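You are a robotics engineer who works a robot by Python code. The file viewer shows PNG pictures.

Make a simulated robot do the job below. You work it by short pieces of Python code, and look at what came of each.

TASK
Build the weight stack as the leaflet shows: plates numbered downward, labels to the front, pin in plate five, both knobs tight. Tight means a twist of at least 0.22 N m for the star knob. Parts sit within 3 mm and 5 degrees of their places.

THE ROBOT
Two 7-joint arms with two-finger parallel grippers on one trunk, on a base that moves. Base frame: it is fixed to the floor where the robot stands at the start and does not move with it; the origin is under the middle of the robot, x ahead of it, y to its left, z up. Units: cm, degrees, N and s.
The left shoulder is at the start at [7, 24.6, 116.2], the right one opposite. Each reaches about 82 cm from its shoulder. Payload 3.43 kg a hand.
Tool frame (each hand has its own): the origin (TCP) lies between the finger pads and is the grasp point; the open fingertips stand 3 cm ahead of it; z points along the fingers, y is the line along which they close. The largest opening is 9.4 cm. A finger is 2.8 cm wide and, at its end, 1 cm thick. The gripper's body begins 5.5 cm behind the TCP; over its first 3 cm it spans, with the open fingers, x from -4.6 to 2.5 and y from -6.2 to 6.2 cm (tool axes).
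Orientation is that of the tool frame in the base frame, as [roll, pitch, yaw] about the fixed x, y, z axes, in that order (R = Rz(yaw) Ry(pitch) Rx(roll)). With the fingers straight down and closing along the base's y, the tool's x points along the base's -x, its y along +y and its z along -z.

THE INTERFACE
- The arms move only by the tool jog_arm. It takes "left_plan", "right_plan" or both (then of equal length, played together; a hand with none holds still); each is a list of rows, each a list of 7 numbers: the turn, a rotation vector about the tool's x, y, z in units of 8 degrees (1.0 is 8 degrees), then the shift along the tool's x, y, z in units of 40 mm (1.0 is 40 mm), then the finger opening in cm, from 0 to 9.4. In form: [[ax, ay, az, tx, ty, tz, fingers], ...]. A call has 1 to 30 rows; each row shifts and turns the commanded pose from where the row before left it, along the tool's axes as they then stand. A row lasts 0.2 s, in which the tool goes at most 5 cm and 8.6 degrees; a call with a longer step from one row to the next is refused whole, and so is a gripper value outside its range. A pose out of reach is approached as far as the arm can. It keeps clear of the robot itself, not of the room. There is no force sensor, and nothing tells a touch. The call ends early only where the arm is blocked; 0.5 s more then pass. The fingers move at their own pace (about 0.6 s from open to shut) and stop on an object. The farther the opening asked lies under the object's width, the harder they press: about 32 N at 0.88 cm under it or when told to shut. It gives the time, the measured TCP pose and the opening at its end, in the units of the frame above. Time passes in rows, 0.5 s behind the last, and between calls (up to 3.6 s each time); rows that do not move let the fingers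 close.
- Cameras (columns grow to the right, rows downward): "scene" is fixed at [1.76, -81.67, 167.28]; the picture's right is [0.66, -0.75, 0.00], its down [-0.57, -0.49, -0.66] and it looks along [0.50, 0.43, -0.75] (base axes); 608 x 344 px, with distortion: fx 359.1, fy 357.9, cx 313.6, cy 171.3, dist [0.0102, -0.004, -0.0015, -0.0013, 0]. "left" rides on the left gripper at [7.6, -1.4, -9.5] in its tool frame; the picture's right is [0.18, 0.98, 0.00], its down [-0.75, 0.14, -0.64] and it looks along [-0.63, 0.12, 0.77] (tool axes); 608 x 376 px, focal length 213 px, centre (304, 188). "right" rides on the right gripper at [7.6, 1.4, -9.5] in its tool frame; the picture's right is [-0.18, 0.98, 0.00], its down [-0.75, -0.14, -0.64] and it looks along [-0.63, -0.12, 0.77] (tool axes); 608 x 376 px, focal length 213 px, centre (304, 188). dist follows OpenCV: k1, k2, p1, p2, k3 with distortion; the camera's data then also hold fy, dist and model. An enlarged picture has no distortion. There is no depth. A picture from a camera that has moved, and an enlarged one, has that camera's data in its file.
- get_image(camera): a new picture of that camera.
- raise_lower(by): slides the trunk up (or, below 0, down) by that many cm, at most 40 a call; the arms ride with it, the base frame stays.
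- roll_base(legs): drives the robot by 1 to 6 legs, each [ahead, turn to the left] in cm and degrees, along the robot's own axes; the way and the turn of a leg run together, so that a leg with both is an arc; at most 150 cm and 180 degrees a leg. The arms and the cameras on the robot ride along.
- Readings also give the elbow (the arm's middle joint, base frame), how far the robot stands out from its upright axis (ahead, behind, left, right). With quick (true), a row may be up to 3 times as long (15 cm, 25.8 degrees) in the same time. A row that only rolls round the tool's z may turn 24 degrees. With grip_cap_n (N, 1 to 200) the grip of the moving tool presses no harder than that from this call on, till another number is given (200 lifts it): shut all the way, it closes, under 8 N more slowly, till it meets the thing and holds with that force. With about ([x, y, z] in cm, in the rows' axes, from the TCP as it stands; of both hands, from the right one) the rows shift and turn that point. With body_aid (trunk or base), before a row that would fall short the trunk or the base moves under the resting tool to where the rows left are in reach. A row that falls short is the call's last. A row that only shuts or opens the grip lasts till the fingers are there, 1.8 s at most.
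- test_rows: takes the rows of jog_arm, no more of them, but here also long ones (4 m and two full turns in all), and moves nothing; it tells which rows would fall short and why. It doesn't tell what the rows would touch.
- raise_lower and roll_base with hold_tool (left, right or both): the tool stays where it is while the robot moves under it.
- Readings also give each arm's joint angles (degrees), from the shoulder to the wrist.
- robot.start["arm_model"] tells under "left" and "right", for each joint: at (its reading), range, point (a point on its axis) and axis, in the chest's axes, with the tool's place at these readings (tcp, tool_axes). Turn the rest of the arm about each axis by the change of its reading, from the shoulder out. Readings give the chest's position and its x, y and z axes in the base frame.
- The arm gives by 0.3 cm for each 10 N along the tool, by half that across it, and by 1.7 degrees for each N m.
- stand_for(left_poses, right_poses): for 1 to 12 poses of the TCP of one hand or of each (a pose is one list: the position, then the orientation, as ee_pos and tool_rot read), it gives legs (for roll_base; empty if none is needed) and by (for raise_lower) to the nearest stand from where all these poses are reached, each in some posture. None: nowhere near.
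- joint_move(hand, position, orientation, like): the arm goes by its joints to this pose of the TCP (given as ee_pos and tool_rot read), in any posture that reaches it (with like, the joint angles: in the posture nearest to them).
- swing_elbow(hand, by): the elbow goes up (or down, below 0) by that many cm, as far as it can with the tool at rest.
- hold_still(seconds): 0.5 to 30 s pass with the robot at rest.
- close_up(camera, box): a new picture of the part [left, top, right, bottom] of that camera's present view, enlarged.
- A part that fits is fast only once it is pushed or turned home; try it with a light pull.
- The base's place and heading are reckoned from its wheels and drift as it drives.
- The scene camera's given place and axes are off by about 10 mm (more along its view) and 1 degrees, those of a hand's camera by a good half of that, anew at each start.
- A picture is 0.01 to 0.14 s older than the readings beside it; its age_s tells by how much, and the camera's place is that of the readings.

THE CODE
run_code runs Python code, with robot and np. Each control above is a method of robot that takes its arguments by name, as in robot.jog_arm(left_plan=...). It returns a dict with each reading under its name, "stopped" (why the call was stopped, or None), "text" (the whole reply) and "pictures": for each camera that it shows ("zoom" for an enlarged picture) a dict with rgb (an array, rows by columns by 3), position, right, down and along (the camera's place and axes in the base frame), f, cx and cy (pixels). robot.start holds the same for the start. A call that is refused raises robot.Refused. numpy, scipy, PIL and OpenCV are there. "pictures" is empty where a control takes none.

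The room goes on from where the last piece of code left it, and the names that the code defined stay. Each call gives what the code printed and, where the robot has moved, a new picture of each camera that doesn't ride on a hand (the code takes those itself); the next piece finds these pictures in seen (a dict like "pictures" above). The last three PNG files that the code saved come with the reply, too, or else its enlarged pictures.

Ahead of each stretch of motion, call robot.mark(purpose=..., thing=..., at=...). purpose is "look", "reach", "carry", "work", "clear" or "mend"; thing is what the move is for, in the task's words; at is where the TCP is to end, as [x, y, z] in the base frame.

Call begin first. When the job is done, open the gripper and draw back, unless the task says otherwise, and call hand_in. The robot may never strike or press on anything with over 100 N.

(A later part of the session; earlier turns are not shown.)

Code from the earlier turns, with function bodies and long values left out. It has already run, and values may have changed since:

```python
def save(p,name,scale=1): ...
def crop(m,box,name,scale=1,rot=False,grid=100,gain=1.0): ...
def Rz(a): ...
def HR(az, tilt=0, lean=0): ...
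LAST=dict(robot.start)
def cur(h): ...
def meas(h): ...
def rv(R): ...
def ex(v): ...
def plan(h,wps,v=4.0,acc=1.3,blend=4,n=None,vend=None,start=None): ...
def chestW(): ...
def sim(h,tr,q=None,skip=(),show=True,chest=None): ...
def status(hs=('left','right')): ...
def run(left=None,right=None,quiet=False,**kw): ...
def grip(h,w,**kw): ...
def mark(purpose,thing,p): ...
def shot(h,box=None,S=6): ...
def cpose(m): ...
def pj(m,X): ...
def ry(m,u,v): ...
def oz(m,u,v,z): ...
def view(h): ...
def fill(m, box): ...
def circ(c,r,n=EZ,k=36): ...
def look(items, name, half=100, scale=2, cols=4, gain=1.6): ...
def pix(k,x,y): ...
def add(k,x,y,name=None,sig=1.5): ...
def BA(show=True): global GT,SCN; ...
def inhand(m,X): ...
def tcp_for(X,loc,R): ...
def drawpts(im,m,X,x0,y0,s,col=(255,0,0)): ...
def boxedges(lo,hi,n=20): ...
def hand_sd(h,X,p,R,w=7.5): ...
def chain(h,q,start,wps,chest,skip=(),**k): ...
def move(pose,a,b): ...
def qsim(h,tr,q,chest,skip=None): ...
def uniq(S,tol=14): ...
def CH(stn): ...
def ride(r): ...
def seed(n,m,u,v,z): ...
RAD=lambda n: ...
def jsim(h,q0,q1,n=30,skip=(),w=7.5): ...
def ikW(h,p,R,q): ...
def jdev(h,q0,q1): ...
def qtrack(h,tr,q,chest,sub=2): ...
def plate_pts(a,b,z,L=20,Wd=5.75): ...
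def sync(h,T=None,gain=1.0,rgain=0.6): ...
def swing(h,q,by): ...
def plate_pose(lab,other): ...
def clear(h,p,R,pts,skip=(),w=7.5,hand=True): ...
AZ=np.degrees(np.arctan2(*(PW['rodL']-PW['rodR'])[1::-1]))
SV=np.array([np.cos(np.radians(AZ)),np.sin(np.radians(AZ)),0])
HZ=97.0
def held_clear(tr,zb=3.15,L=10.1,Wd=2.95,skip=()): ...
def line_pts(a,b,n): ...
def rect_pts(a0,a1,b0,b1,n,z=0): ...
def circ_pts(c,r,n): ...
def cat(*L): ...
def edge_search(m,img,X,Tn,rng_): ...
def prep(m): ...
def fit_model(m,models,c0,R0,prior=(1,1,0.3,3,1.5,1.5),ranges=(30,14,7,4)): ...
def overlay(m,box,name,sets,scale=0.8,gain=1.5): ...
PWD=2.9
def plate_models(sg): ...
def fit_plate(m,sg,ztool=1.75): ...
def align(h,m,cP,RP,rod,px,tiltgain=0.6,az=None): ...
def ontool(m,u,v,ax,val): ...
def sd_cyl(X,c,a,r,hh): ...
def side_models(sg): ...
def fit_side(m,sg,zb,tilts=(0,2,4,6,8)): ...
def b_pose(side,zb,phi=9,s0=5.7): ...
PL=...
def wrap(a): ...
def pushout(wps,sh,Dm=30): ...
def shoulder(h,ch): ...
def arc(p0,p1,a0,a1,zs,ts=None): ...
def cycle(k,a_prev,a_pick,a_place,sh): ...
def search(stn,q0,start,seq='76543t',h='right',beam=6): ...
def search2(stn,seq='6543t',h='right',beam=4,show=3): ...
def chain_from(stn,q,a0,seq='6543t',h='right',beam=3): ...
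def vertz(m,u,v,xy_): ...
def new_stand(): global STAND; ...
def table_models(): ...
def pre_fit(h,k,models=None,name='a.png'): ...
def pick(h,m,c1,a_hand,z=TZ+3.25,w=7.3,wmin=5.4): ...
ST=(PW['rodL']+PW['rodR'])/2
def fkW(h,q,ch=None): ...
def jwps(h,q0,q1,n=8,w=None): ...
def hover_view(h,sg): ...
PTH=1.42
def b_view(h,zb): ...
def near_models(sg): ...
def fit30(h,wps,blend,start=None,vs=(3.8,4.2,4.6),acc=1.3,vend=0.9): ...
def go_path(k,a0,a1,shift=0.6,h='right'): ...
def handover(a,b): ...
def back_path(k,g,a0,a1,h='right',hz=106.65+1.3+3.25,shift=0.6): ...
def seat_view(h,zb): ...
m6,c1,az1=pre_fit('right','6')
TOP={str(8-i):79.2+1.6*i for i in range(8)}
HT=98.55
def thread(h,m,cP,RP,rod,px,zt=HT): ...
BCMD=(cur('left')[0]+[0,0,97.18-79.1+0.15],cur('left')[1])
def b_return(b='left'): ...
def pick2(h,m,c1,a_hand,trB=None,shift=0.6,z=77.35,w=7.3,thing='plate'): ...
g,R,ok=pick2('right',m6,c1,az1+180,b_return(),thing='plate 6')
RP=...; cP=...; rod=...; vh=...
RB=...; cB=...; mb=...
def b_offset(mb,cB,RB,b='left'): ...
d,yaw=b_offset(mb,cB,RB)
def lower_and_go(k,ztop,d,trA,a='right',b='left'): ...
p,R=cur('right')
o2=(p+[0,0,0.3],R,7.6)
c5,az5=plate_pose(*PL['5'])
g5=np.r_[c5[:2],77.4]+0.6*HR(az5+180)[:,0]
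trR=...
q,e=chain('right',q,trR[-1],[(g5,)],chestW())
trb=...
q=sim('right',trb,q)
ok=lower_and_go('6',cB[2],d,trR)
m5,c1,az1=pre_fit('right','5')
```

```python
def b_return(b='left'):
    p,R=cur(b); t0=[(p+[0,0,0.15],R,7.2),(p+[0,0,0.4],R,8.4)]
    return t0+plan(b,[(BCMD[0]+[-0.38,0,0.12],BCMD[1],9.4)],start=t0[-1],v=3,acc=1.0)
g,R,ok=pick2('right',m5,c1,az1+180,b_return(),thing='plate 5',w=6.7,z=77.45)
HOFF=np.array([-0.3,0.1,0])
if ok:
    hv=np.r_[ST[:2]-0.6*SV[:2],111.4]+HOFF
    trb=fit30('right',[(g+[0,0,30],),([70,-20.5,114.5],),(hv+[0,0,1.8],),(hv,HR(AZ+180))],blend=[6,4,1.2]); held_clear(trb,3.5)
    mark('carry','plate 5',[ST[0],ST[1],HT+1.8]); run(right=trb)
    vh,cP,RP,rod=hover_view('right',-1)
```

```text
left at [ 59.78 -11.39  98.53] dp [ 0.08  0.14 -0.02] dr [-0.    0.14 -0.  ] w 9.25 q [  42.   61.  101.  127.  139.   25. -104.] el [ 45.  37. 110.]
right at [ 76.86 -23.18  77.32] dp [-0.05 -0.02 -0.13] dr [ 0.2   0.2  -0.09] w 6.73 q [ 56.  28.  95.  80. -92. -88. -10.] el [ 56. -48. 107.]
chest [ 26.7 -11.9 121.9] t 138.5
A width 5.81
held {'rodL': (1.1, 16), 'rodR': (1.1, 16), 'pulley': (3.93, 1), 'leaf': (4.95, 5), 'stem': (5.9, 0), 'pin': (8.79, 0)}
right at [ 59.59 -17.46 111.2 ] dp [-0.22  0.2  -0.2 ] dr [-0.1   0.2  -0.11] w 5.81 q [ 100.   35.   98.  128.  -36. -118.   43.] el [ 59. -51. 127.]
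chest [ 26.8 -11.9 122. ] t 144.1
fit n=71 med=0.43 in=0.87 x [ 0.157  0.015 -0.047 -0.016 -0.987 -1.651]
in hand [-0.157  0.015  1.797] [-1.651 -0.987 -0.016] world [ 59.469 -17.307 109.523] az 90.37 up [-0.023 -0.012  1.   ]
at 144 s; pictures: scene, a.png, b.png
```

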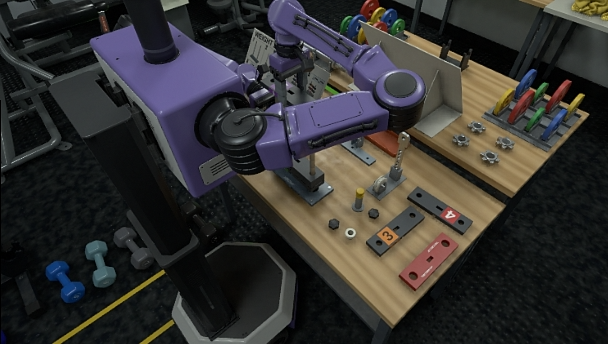

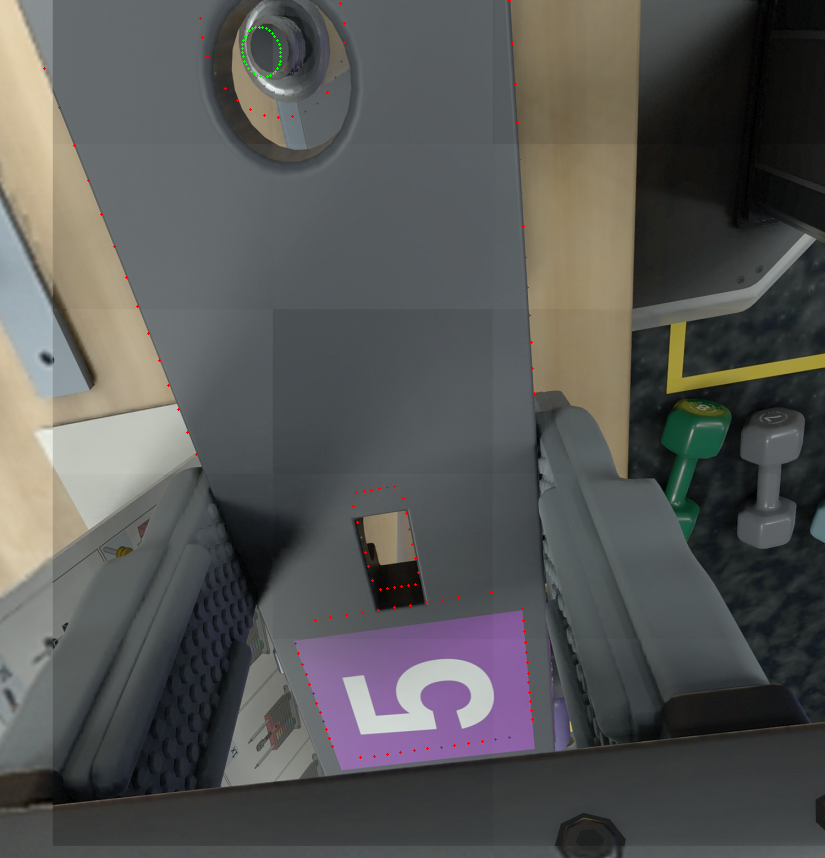

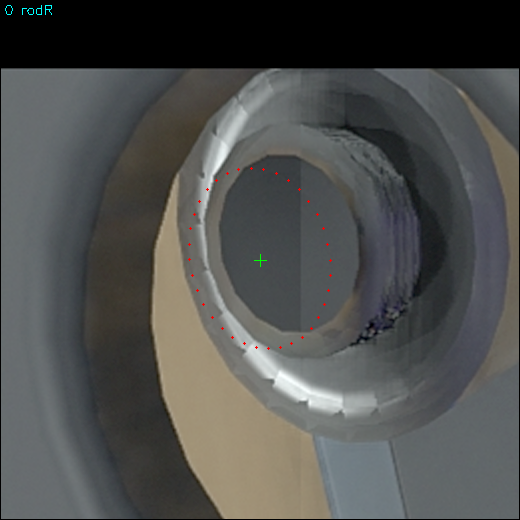

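```python
def fit_plate(m,sg,ztool=1.8,shift=0.6,models=None):
    p,R=m['T']; R0=R@np.array([[sg,0,0],[0,-sg,0],[0,0,-1.]]); c,Rp=fit_model(m,models or plate_models(sg),p+R@[-shift,0,ztool],R0,prior=(1,.3,0.3,1,1,1),ranges=(36,16,8,4))
    print('in hand',(c-p)@R,rv(R0.T@Rp),'world',c,'az %.2f'%np.degrees(np.arctan2(Rp[1,0],Rp[0,0])),'up',Rp[:,2]); return c,Rp
cP,RP=fit_plate(vh,-1)
overlay(vh,[1100,0,2600,1560],'a.png',[(plate_models(-1)[-1][0]@RP.T+cP,(255,0,0))],0.55)
```

```text
fit n=123 med=0.61 in=0.81 x [ 0.044  0.001  0.05   0.072 -0.93   0.168]
in hand [-0.644  0.001  1.75 ] [ 0.168 -0.93   0.072] world [ 59.481 -16.819 109.567] az 90.44 up [ 0.009 -0.011  1.   ]
at 144 s; pictures: a.png
```

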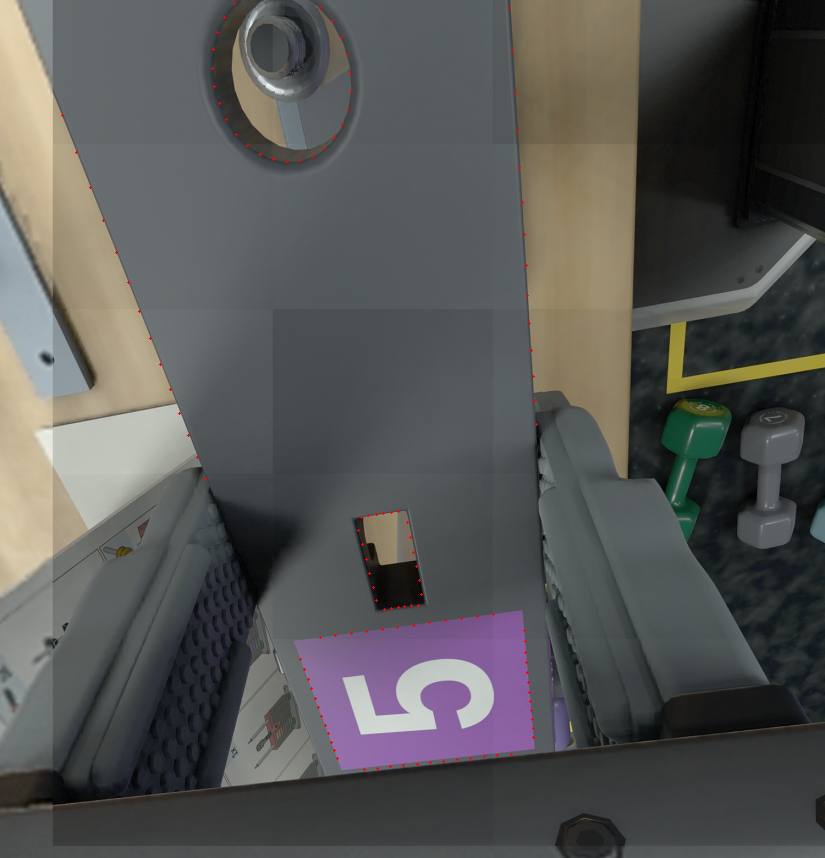

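```python
def thread(h,m,cP,RP,rod,px,zt=HT):
    f,Rn=align(h,m,cP,RP,rod,px); e=cur(h)[0]-m['T'][0]; big=np.linalg.norm((f(0)-cur(h)[0])[:2])>0.45; dd=np.zeros(3)
    if big:
        run(**{h:plan(h,[(f(108.7),Rn),(f(107.2),)],v=1.0,acc=0.5,blend=0.4)})
        err=meas(h)[0]+e-cur(h)[0]; print('err',err); dd=-np.r_[err[:2],0]*0.7
        tr=plan(h,[(f(106.8)+dd,),(f(104.8)+dd,)],v=1.0,acc=0.5,vend=1.0,blend=0.3)
    else: tr=plan(h,[(f(108.5),Rn),(f(104.8),)],v=1.0,acc=0.5,vend=1.0,blend=0.4)
    tr+=plan(h,[(f(zt)+dd,)],start=tr[-1],v=1.7,acc=1.0,vend=0.6)
    return run(**{h:tr})
if thread('right',vh,cP,RP,rod,pix(0,289,243)): mb,cB,RB=b_view('left',HT-PTH); print(mb['T'][0],cur('left')[0]); d,yaw=b_offset(mb,cB,RB)
p,R=cur('right'); o2=(p+[0,0,0.3],R,7.6)
c4,az4=plate_pose(*PL['4']); print(az4)
W4,g4=go_path('4',AZ+180,az4+360)
trR=fit30('right',[(p+[0,0,4],R,7.5)]+W4,blend=4,start=o2); q=sim('right',trR); q,e=chain('right',q,trR[-1],[(g4,)],chestW())
trb=fit30('right',back_path('4',g4,az4+360,AZ+360,hz=111.4),blend=[3,5,5,5,5,1.2],start=e); q=sim('right',trb,q); held_clear(trb,3.5)
q,e=chain('right',q,trb[-1],[(trb[-1][0]+[0,0,-11],)],chestW())
```

```text
view err [0.138 0.033 0.   ] move [ 0.484 -0.366] turn [-0.368 -0.292 -0.176]
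right at [ 60.25 -17.92 109.03] dp [ 0.14 -0.15  0.07] dr [ 0.48 -0.33 -0.54] w 5.81 q [  97.   36.   96.  128.  -41. -116.   42.] el [ 59. -51. 125.]
chest [ 26.8 -11.9 122. ] t 145.7
err [ 0.279 -0.114  0.073]
right at [ 60.04 -17.75 100.29] dp [ 0.12 -0.05 -0.02] dr [ 0.48 -0.32 -0.24] w 5.81 q [  84.   36.   91.  129.  -59. -111.   40.] el [ 59. -51. 119.]
chest [ 26.7 -12.  121.5] t 148.3
fit n=58 med=0.32 in=0.72 x [ 0.149  0.034  0.059 -0.193 -0.383 -0.033]
plate [ 60.069 -17.004  98.609] [ 0.383 -0.031 -0.193]
[ 59.909 -11.475  98.499] [ 59.697 -11.531  98.552]
B should move [0.153 0.07  0.128] yaw -0.18
-85.94368881935455
right rows 22 err 0.01 lim 15 q [ 62.  55. 110.  62. -73. -96. -59.] el [ 51. -59. 114.] [(2.71, 'rodL', 'body', 0), (3.63, 'rodR', 'fing', 5), (3.83, 'rodR', 'body', 0), (4.36, 'rodL', 'body2', 0)]
right rows 6 err 0.01 lim 37 q [ 56.  44. 109.  44. -80. -81. -73.] el [ 53. -55. 109.] [(11.52, 'stem', 'wrist', 5), (12.04, 'stem', 'body', 0), (12.04, 'stem', 'body2', 1), (12.85, 'stem', 'flange', 2)]
right rows 29 err 0.01 lim 16 q [  78.   27.  116.  125.  -26. -148. -114.] el [ 60. -47. 117.] [(4.5, 'rodR', 'fing', 21), (6.28, 'rodL', 'fing', 28), (8.36, 'stem', 'fing', 8), (10.65, 'rodR', 'body', 28)]
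held {'rodL': (1.1, 28), 'rodR': (1.1, 28), 'stem': (4.88, 5), 'pulley': (7.16, 1), 'pin': (14.98, 3), 'leaf': (17.6, 22)}
right rows 6 err 0.00 lim 12 q [  54.   27.  116.  127.  -49. -152. -119.] el [ 56. -47. 107.] [(2.7, 'rodR', 'body', 5), (3.6, 'rodL', 'body', 5), (3.74, 'rodR', 'body2', 5), (5.86, 'rodL', 'fing', 1)]
at 148 s; pictures: scene, a.png
```

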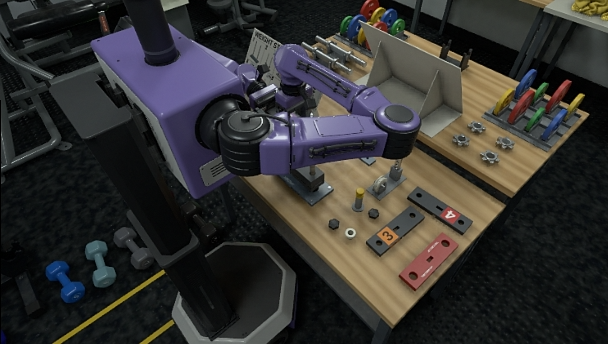

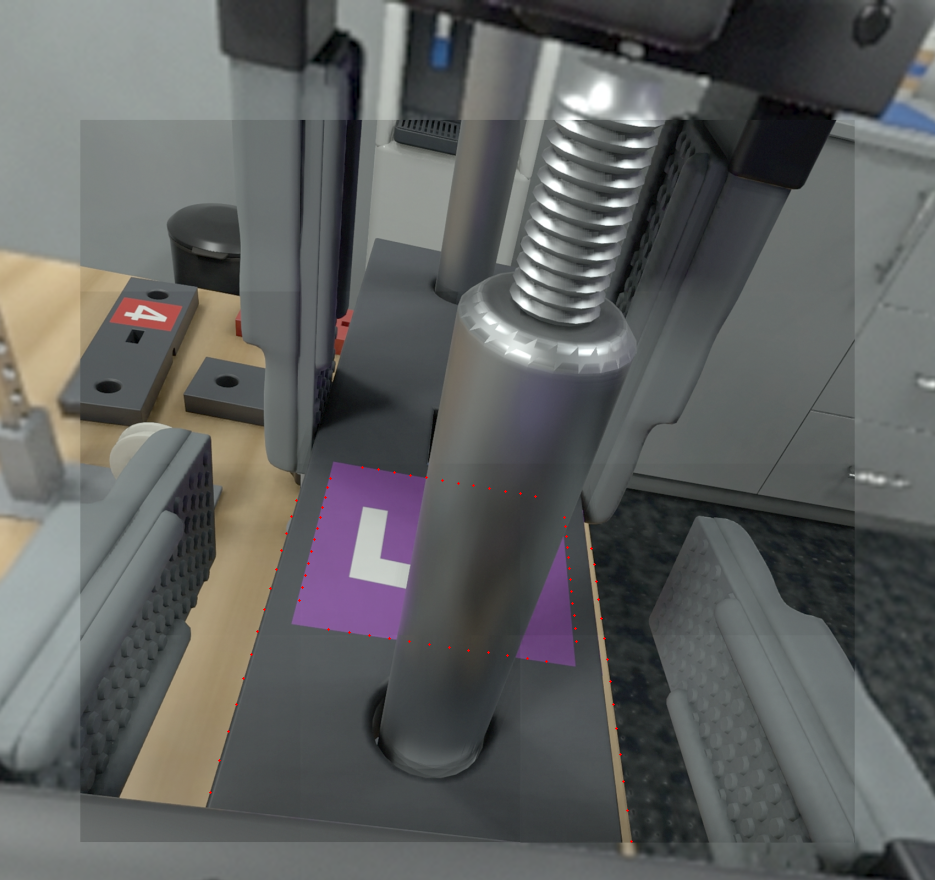

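```python
ok=lower_and_go('5',cB[2],d,trR)
ms,cs,Rs=seat_view('left',TOP['5']-PTH)
m4,c1,az1=pre_fit('right','4')
```

```text
B width 6.28 [ 60.03  -11.404  98.51 ]
left at [ 60.15 -11.38  84.03] dp [0.07 0.15 0.43] dr [-4.3   0.09 -0.31] w 5.81 q [  23.   46.  106.  100.  145.   42. -136.] el [ 43.  32. 101.]
right at [ 83.92 -58.54  87.84] dp [-0.06 -0.26 -0.16] dr [ 0.23 -0.39 -0.2 ] w 7.59 q [ 64.  56. 106.  62. -72. -94. -61.] el [ 51. -59. 114.]
chest [ 26.7 -11.9 121.2] t 157.3
fit n=31 med=1.09 in=0.84 x [ 0.33  -0.21   0.191  0.482  0.881 -0.149]
plate [ 60.312 -16.822  84.191] [-0.881 -0.153  0.482]
fit n=118 med=0.50 in=0.89 x [ 0.114 -0.154  0.024  0.239 -0.265  0.002]
plate [ 83.799 -57.809  75.629] d [-0.145 -0.124  0.024] daz 0.24
at 157 s; pictures: scene, c.png, a.png
```

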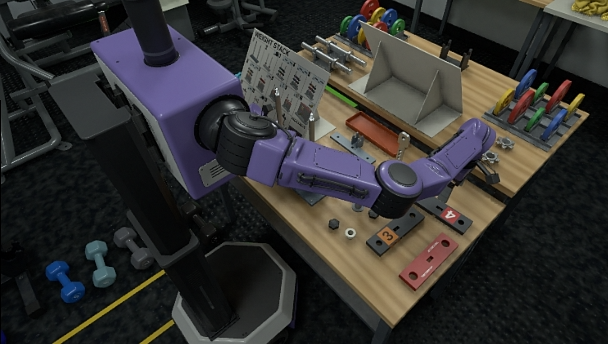

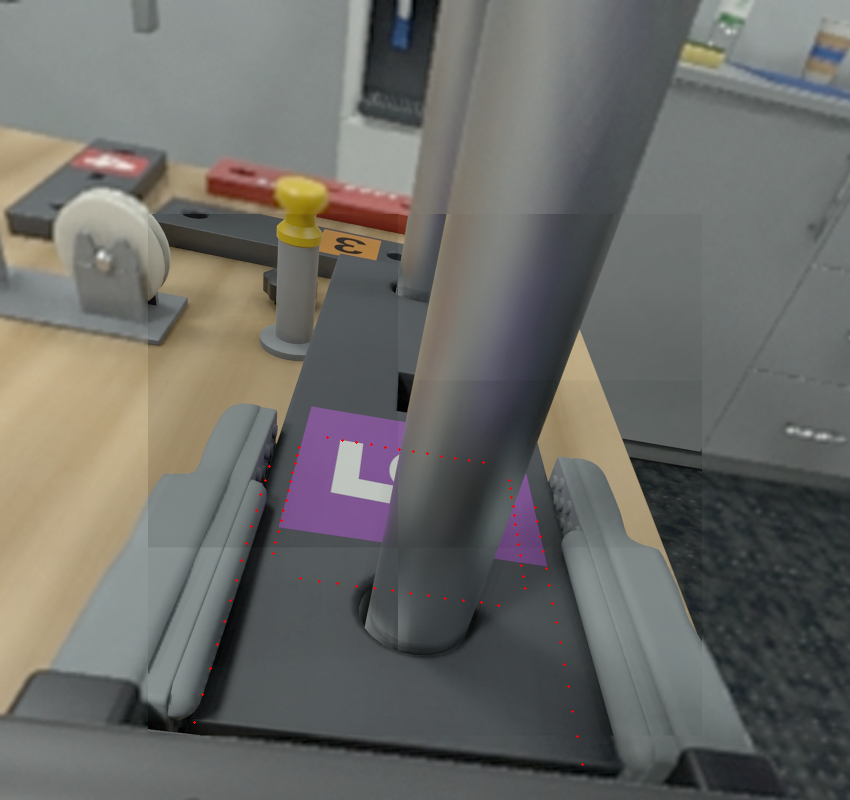

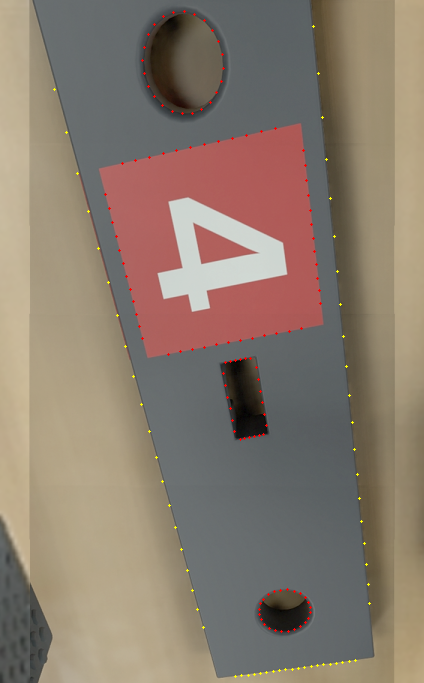

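```python
import inspect
status()
r=robot.close_up(camera='scene', box=[230,60,400,200])
from PIL import Image
Image.fromarray(r['pictures']['zoom']['rgb']).save('s.png')
r2=robot.get_image(camera='left')
im=Image.fromarray(r2['pictures']['left']['rgb']); im.resize((1216,752),Image.LANCZOS).save('l.png')
r3=robot.get_image(camera='scene')
im=Image.fromarray(r3['pictures']['scene']['rgb']); im.resize((1216,688),Image.LANCZOS).save('s0.png')
```

```text
left at [ 60.15 -11.38  84.03] dp [0.07 0.15 0.43] dr [-4.3   0.09 -0.31] w 5.81 q [  23.   46.  106.  100.  145.   42. -136.] el [ 43.  32. 101.]
right at [ 83.92 -58.54  87.84] dp [-0.06 -0.26 -0.16] dr [ 0.23 -0.39 -0.2 ] w 7.59 q [ 64.  56. 106.  62. -72. -94. -61.] el [ 51. -59. 114.]
chest [ 26.7 -11.9 121.2] t 157.3
at 157 s; pictures: s.png, l.png, s0.png
```

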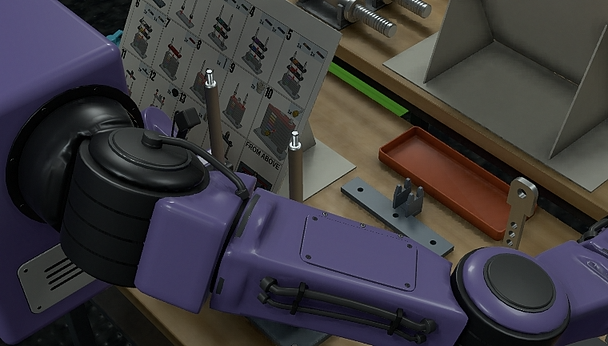

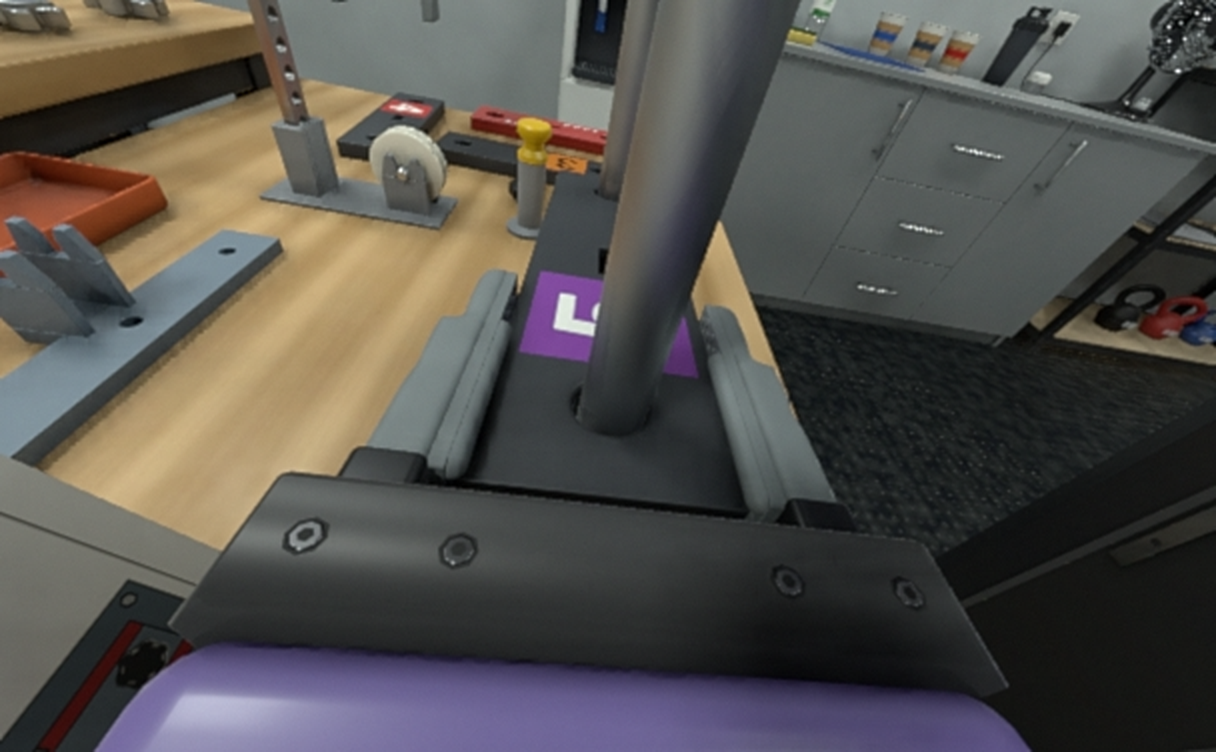

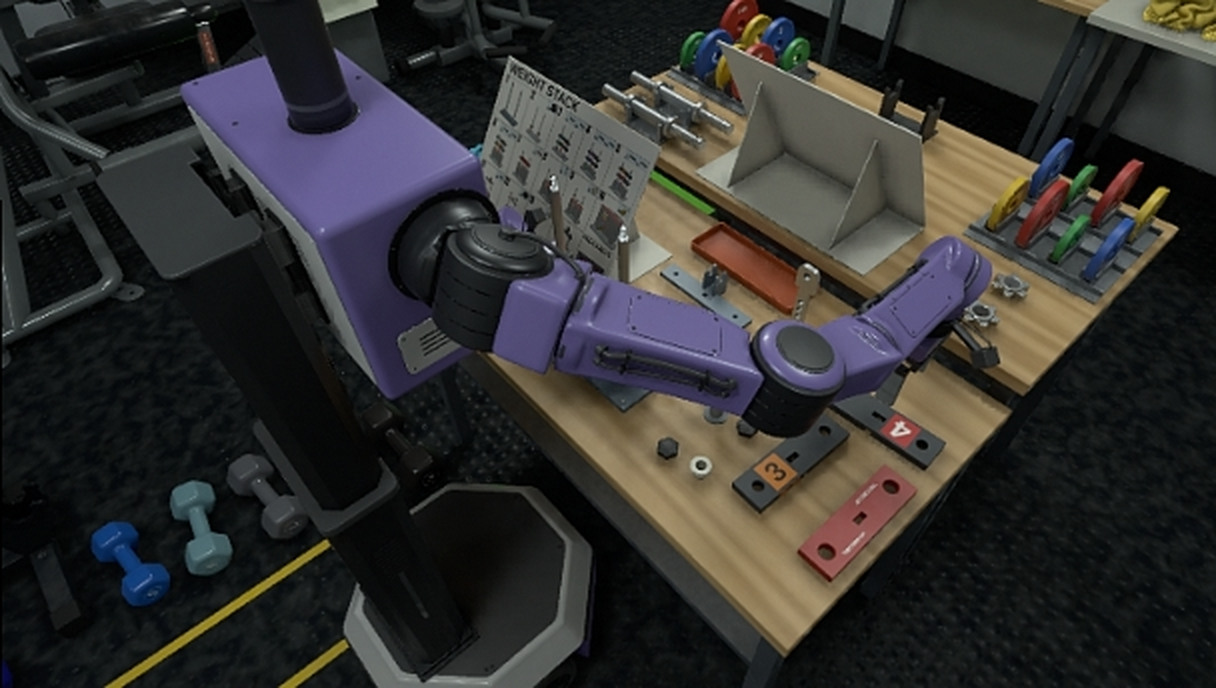

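```python
r2=robot.get_image(camera='right')
im=Image.fromarray(r2['pictures']['right']['rgb']); im.resize((1216,752),Image.LANCZOS).save('r.png')
```

```text
at 157 s; pictures: r.png
```

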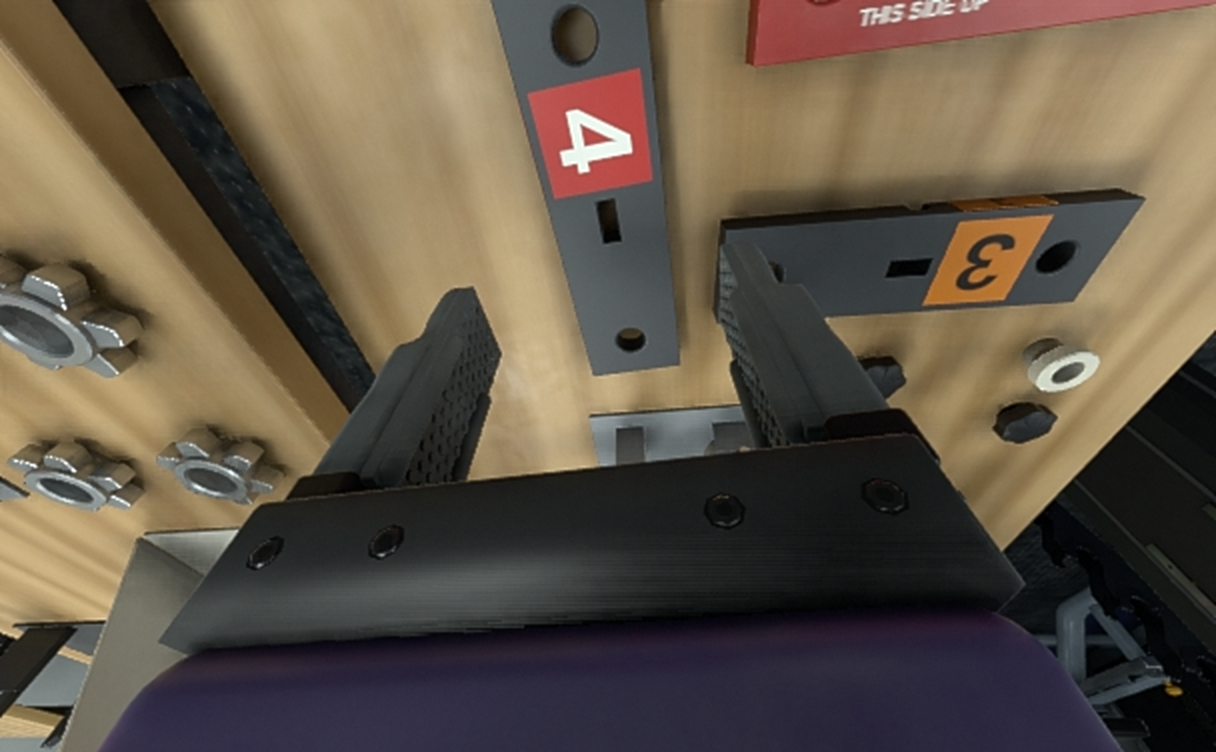

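```python
m=view('left'); fill(m,[1250,250,2450,1600])
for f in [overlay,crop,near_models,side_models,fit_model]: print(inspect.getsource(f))
def plate_wire(c,R,T=1.6):
    P=[rect_pts(20,5.8)] if False else None
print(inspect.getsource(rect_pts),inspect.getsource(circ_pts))
M=near_models(1)[0][0]
overlay(m,[1250,250,2450,1600],'c.png',[(M@Rz(AZ).T+np.r_[ST[:2],84.0],(255,0,0))],0.9)
```

```text
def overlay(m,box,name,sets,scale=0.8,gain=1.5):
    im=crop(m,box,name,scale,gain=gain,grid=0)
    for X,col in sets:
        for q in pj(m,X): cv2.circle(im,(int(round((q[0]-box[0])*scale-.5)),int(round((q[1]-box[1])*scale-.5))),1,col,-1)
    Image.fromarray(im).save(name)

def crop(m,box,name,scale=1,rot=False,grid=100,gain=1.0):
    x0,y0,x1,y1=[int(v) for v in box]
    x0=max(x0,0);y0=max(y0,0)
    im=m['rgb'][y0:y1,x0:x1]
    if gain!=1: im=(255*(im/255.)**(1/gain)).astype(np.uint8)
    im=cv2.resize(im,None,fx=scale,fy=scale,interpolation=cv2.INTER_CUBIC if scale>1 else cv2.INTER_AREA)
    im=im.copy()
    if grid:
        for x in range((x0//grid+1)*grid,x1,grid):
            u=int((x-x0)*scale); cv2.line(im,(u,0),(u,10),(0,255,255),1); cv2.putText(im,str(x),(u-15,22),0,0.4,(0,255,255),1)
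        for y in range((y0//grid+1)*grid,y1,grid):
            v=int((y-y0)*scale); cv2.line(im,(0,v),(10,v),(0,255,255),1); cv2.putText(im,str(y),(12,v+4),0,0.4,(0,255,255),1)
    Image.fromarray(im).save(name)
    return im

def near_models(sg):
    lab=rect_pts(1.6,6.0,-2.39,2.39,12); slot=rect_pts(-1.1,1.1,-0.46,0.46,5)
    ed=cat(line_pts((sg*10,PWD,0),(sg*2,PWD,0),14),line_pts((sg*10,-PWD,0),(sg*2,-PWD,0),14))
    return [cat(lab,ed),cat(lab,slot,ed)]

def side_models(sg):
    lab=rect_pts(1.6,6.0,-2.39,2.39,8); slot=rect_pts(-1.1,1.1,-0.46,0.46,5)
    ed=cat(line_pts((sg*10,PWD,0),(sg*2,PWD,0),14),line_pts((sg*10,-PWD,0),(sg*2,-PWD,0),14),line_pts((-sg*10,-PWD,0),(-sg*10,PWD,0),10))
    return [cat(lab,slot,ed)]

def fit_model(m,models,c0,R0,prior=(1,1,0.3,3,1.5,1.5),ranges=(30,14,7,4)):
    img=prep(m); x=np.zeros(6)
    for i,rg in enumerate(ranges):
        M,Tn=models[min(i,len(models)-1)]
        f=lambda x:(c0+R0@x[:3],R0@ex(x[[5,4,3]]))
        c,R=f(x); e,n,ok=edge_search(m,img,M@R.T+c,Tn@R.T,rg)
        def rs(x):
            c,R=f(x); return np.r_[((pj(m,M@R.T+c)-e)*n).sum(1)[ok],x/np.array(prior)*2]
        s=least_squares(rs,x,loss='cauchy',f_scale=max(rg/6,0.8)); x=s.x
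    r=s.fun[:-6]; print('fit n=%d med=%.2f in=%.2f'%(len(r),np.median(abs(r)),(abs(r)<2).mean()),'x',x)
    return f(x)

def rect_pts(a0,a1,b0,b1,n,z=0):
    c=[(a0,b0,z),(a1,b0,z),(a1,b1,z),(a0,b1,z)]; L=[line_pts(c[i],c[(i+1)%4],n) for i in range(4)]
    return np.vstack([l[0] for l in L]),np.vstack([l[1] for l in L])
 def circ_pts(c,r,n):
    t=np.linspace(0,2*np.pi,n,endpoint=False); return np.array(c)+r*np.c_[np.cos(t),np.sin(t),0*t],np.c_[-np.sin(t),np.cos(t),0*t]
at 157 s; pictures: c.png
```

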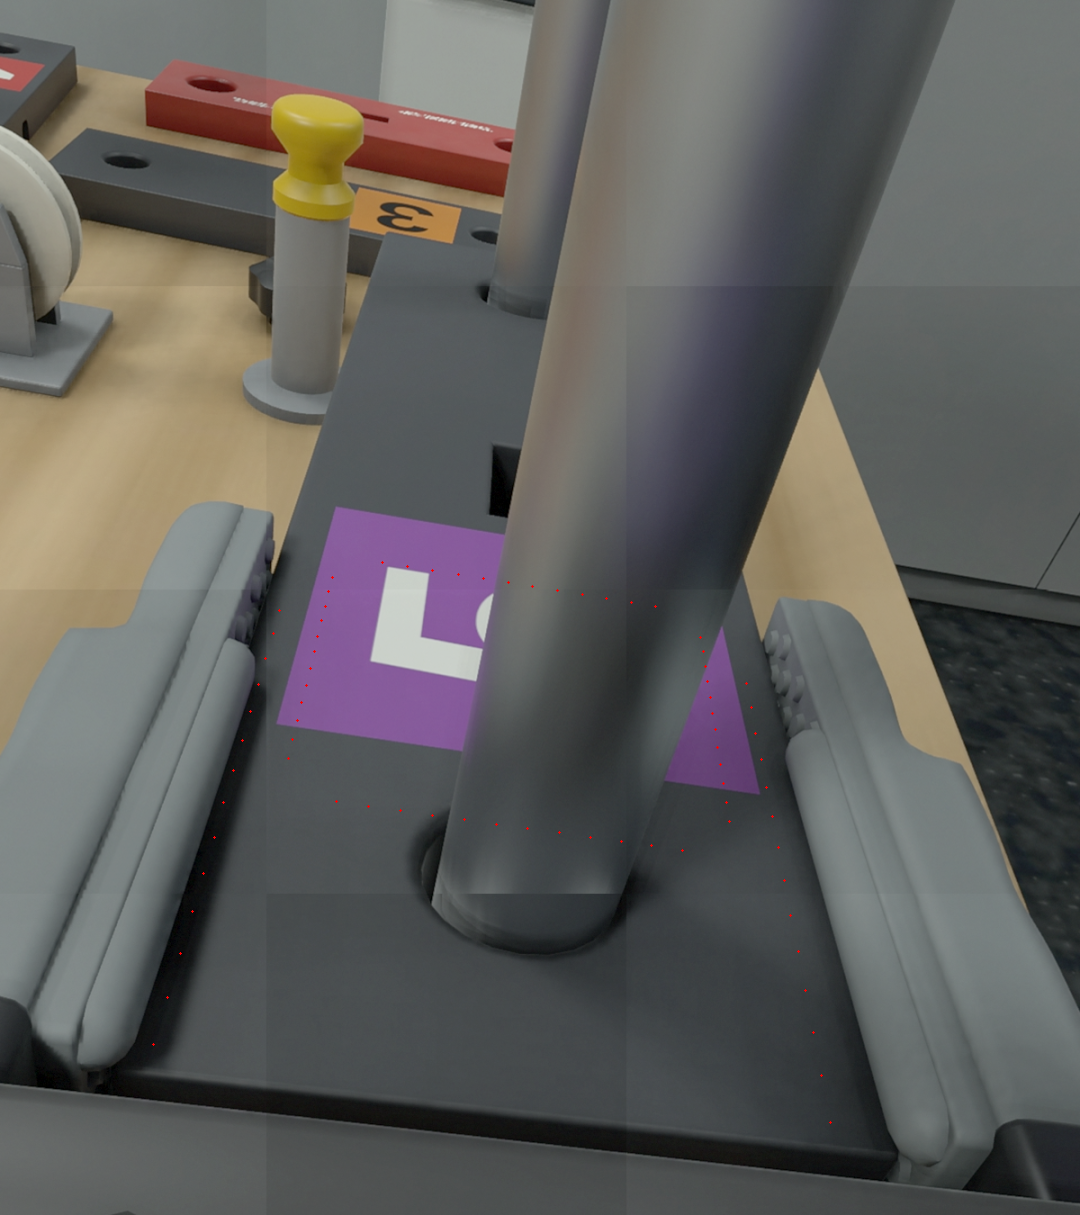

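```python
from scipy.optimize import least_squares
pts=[((1.6,-2.39,0),(336,507)),((6,-2.39,0),(277,723)),((6,2.39,0),(760,794)),((-10,-PWD,0),(386,233)),((-1.1,-0.46,0),(492,444)),((1.1,-0.46,0),(489,515))]
M=np.array([p[0] for p in pts],float); U=np.array([p[1] for p in pts])/0.9+[1250,250]
def f(x): return np.r_[ST[:2],84.5]+x[:3], Rz(AZ)@ex(x[3:])
def rs(x):
    c,R=f(x); return np.r_[(pj(m,M@R.T+c)-U).ravel(), x/np.array([.2,.2,5,1,20,1])*1.5]
s=least_squares(rs,np.zeros(6)); c,R=f(s.x); print(s.x,s.fun.round(1))
c,R=fit_model(m,side_models(1),c,R,prior=(.3,.3,.4,1,2,1),ranges=(10,6,4))
print(c,rv(R@Rz(AZ).T),'ends',(c+R@[10,0,0]),(c+R@[-10,0,0]))
p,Rt=m['T']; print('in tool: top at s=5.7',Rt.T@(c+R@[5.7,0,0]-p),' s=10',Rt.T@(c+R@[10,0,0]-p), 'dir',Rt.T@R[:,0])
print('cmd',cur('left')[0],cur('left')[1][:,2],'meas',meas('left')[0],meas('left')[1][:,2], 'BCMD',BCMD[0],BCMD[1][:,2])
overlay(m,[1250,250,2450,1600],'c.png',[(side_models(1)[0][0]@R.T+c,(255,0,0))],0.9)
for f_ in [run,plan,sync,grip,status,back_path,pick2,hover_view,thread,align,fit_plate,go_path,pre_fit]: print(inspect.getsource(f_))
```

```text
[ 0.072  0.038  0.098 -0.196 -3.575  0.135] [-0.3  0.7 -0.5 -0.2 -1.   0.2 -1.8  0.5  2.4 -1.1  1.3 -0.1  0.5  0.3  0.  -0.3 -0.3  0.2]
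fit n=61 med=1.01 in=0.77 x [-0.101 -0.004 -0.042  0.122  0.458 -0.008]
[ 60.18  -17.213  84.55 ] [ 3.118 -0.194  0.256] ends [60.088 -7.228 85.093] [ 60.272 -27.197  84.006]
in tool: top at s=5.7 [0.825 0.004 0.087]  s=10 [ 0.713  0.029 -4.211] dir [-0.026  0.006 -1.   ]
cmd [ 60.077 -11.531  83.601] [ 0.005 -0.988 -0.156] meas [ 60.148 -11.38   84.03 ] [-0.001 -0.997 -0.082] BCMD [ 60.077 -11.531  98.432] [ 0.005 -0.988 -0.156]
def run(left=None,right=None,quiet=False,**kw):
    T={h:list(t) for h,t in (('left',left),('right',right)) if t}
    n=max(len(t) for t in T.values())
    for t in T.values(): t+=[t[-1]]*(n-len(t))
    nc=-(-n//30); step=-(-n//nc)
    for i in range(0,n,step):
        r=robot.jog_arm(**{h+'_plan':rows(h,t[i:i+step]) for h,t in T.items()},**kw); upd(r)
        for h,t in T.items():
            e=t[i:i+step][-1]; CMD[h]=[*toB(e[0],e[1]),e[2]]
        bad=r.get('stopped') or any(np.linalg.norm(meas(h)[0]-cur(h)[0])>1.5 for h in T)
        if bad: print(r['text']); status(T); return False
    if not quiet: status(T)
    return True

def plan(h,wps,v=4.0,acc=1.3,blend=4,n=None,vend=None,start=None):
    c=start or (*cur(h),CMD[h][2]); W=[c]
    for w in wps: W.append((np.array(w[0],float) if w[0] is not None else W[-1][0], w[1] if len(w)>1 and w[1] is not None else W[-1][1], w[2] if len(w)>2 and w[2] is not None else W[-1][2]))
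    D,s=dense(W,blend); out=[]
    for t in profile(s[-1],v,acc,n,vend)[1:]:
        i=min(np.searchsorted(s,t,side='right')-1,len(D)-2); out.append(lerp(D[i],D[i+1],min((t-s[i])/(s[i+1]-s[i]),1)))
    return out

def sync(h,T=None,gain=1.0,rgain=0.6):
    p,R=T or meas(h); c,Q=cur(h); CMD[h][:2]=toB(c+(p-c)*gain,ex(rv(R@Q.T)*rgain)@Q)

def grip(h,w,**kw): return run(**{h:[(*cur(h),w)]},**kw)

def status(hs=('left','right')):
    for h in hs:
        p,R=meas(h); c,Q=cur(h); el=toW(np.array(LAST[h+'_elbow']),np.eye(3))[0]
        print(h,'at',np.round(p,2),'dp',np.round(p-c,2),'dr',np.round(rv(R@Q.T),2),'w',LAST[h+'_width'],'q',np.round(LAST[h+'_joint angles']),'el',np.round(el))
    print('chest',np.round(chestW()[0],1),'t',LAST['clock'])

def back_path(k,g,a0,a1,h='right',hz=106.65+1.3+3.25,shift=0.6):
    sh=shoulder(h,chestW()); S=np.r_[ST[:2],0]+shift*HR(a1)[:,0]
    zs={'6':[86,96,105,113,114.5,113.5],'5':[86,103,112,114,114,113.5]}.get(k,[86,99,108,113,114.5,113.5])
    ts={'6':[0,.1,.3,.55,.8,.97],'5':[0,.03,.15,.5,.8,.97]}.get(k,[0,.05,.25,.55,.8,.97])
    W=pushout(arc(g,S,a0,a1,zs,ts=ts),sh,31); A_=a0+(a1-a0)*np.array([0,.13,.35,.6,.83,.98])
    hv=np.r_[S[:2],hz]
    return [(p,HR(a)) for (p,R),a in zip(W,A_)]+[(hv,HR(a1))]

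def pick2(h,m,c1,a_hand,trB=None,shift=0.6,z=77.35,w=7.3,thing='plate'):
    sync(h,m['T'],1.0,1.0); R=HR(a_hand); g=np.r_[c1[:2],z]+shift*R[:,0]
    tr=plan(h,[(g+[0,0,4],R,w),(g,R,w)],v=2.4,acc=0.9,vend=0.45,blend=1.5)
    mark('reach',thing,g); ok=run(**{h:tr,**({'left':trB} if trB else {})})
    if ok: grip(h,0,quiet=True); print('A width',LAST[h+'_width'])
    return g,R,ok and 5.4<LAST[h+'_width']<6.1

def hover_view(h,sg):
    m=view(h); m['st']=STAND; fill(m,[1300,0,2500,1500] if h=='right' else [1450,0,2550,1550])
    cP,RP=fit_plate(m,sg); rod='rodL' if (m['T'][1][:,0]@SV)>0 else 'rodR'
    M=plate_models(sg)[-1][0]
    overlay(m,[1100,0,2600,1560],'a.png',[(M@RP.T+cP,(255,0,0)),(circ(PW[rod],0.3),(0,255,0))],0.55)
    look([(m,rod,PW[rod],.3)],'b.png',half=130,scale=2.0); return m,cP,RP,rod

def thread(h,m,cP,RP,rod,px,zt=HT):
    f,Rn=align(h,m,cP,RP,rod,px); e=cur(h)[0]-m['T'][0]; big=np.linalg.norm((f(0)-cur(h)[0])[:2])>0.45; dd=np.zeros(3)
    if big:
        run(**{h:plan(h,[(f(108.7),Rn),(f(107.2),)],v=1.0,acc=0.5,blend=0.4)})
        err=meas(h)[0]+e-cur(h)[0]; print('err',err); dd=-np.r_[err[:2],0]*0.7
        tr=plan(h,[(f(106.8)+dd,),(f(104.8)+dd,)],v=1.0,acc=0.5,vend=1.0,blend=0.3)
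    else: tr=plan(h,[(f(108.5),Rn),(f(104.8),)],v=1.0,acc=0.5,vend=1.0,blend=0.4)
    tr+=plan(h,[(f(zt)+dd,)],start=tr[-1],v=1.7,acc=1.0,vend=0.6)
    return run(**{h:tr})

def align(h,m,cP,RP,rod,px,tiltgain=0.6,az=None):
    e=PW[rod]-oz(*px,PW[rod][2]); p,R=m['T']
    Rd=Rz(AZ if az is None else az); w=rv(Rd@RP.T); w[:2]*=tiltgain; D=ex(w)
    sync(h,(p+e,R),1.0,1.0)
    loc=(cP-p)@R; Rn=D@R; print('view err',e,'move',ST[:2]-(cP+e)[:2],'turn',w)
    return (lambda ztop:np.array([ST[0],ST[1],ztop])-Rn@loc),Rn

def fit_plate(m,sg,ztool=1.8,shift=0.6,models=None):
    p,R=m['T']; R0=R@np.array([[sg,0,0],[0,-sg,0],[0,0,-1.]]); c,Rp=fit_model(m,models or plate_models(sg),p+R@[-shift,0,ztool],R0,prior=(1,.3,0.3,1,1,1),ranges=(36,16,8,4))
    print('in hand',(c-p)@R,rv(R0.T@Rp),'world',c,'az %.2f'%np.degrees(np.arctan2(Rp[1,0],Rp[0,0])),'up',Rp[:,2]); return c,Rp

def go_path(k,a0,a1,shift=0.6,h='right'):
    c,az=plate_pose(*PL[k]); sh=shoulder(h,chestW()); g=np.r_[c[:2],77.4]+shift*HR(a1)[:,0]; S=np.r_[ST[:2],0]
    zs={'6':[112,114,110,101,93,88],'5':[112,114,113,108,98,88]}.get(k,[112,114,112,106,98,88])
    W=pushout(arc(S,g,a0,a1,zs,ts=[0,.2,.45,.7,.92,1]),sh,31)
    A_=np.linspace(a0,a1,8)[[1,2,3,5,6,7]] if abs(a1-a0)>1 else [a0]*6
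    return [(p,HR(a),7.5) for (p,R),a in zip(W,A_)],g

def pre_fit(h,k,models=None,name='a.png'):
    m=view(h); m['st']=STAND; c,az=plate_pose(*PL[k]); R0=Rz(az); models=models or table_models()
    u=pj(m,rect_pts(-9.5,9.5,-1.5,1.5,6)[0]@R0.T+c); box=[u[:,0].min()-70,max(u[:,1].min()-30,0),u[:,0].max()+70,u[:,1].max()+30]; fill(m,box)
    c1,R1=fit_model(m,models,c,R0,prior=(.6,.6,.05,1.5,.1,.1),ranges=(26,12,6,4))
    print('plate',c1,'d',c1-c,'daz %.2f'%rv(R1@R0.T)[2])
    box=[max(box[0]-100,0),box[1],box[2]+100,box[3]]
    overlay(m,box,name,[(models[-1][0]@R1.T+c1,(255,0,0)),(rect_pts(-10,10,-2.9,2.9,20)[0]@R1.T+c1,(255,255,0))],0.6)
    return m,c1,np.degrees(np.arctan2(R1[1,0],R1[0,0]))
at 157 s; pictures: c.png
```

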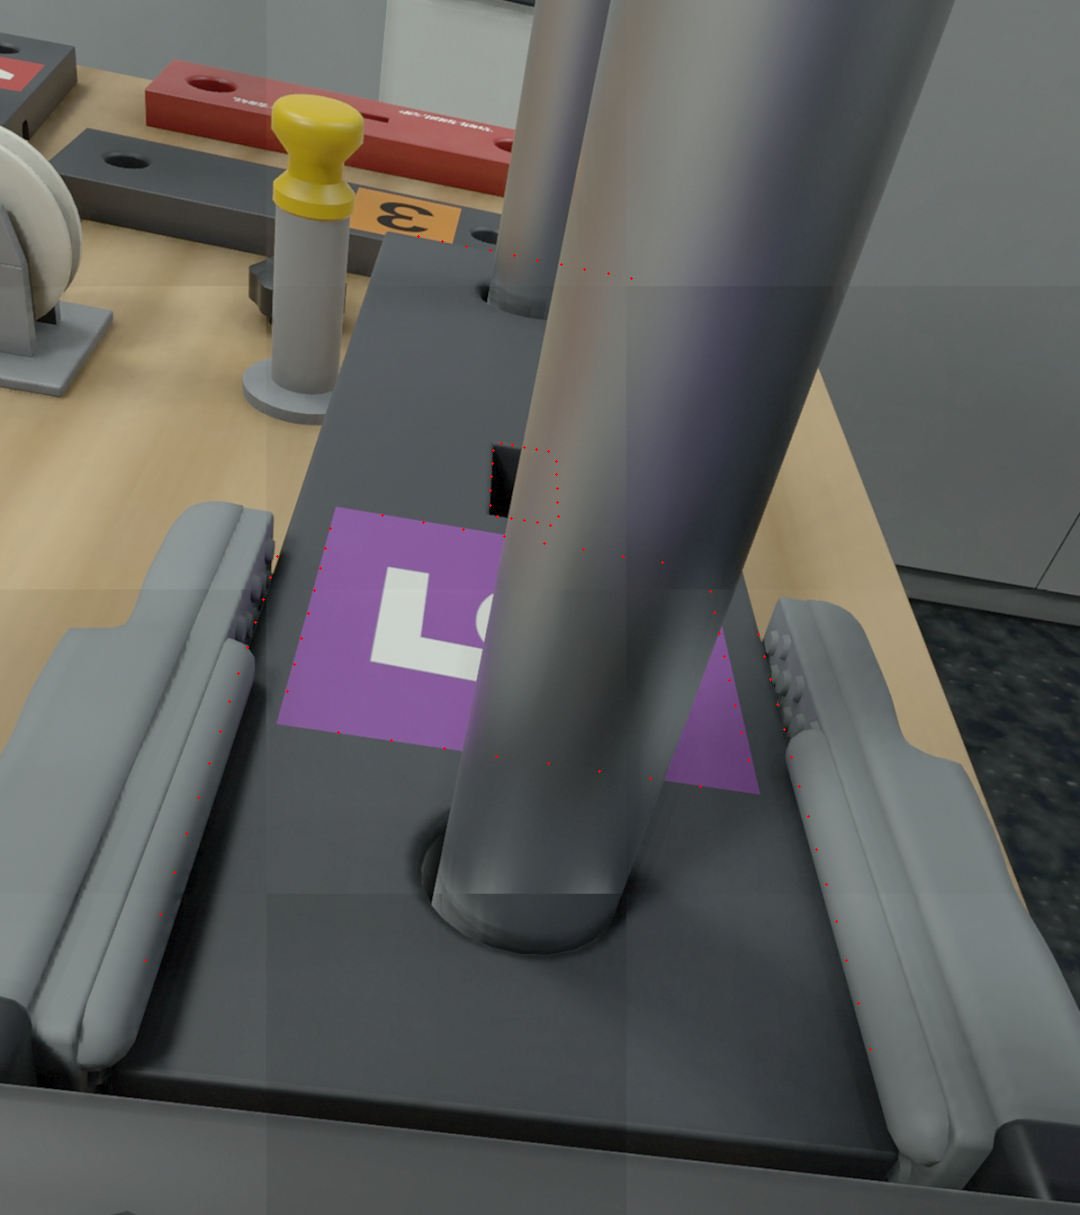

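```python
p,R=cur('left'); R2=HR(AZ+180,90-2.0); p2=np.r_[p[:2],83.92]
mark('mend','plate 5',p2)
tr=plan('left',[(p2,R2)],v=1.6,acc=0.8)
print(len(tr))
ok=run(left=tr)
m=view('left'); fill(m,[1350,450,2350,1450]); c,R=fit_side(m,1,82.4+0.6)
overlay(m,[1250,250,2450,1600],'c.png',[(side_models(1)[0][0]@R.T+c,(255,0,0))],0.6)
```

```text
5
left at [ 60.05 -11.38  83.81] dp [-0.03  0.15 -0.11] dr [-0.    0.12 -0.01] w 5.81 q [  20.   45.  110.   98.  144.   46. -139.] el [ 42.  31. 101.]
chest [ 26.7 -12.  121.6] t 159.1
fit n=49 med=0.60 in=0.73 x [ 0.153 -0.04   0.027  0.711 -0.471 -0.553]
t0 -1.0 centre [ 60.142 -16.998  84.589] rot [-0.526 -0.549  0.715] ends z 84.51942640755497 84.65879313299332
at 159 s; pictures: scene, c.png
```

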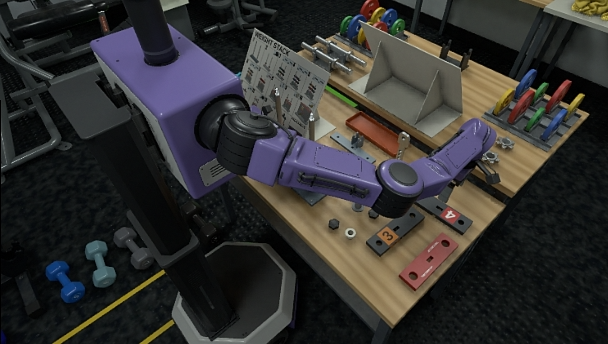

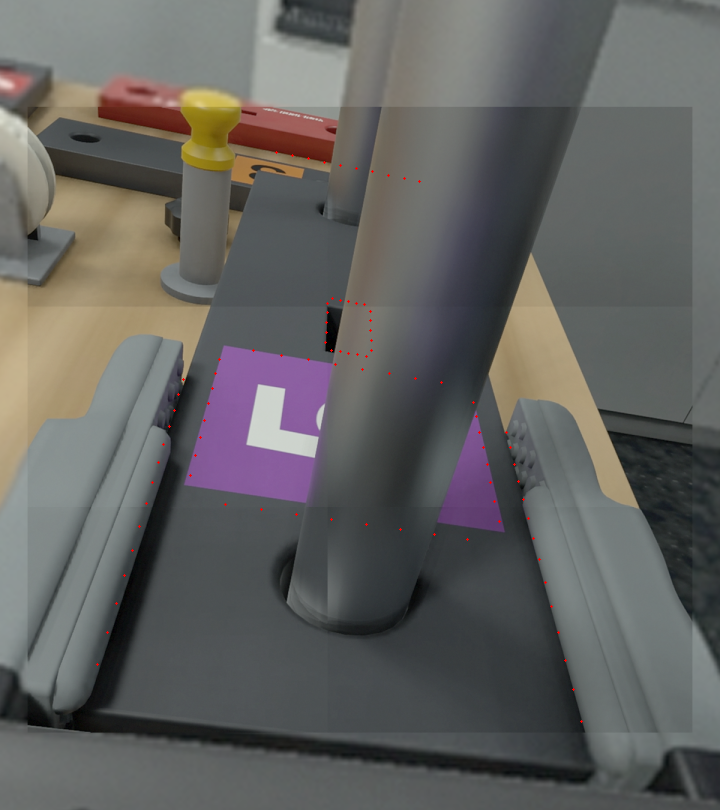

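```python
p,R=cur('left')
run(left=[(p,R,5.7),(p,R,6.05),(p,R,6.4),(p,R,7.2)])
m,c,R=seat_view('left',TOP['5']-PTH)
c,R=fit_model(m,side_models(1),c,R,prior=(.3,.3,.4,1,2,1),ranges=(16,8,4)); print(c,rv(R@Rz(AZ).T))
overlay(m,[1250,250,2450,1600],'c.png',[(side_models(1)[0][0]@Rz(AZ).T+np.r_[ST[:2],84.0],(255,0,0))],0.6)
```

```text
left at [ 60.28 -11.46  83.94] dp [0.2  0.08 0.02] dr [-0.1  -0.03 -0.01] w 7.19 q [  20.   44.  110.   98.  144.   46. -139.] el [ 42.  31. 101.]
chest [ 26.7 -12.  121.6] t 161.2
fit n=67 med=0.60 in=0.87 x [ 0.039 -0.081  0.117  0.081  0.231 -0.019]
plate [ 60.184 -17.113  84.117] [-0.231 -0.02   0.081]
fit n=61 med=0.50 in=0.85 x [-0.017  0.01  -0.036 -0.06  -0.226  0.067]
[ 60.174 -17.13   84.081] [-0.005  0.048  0.021]
at 161 s; pictures: scene, c.png
```

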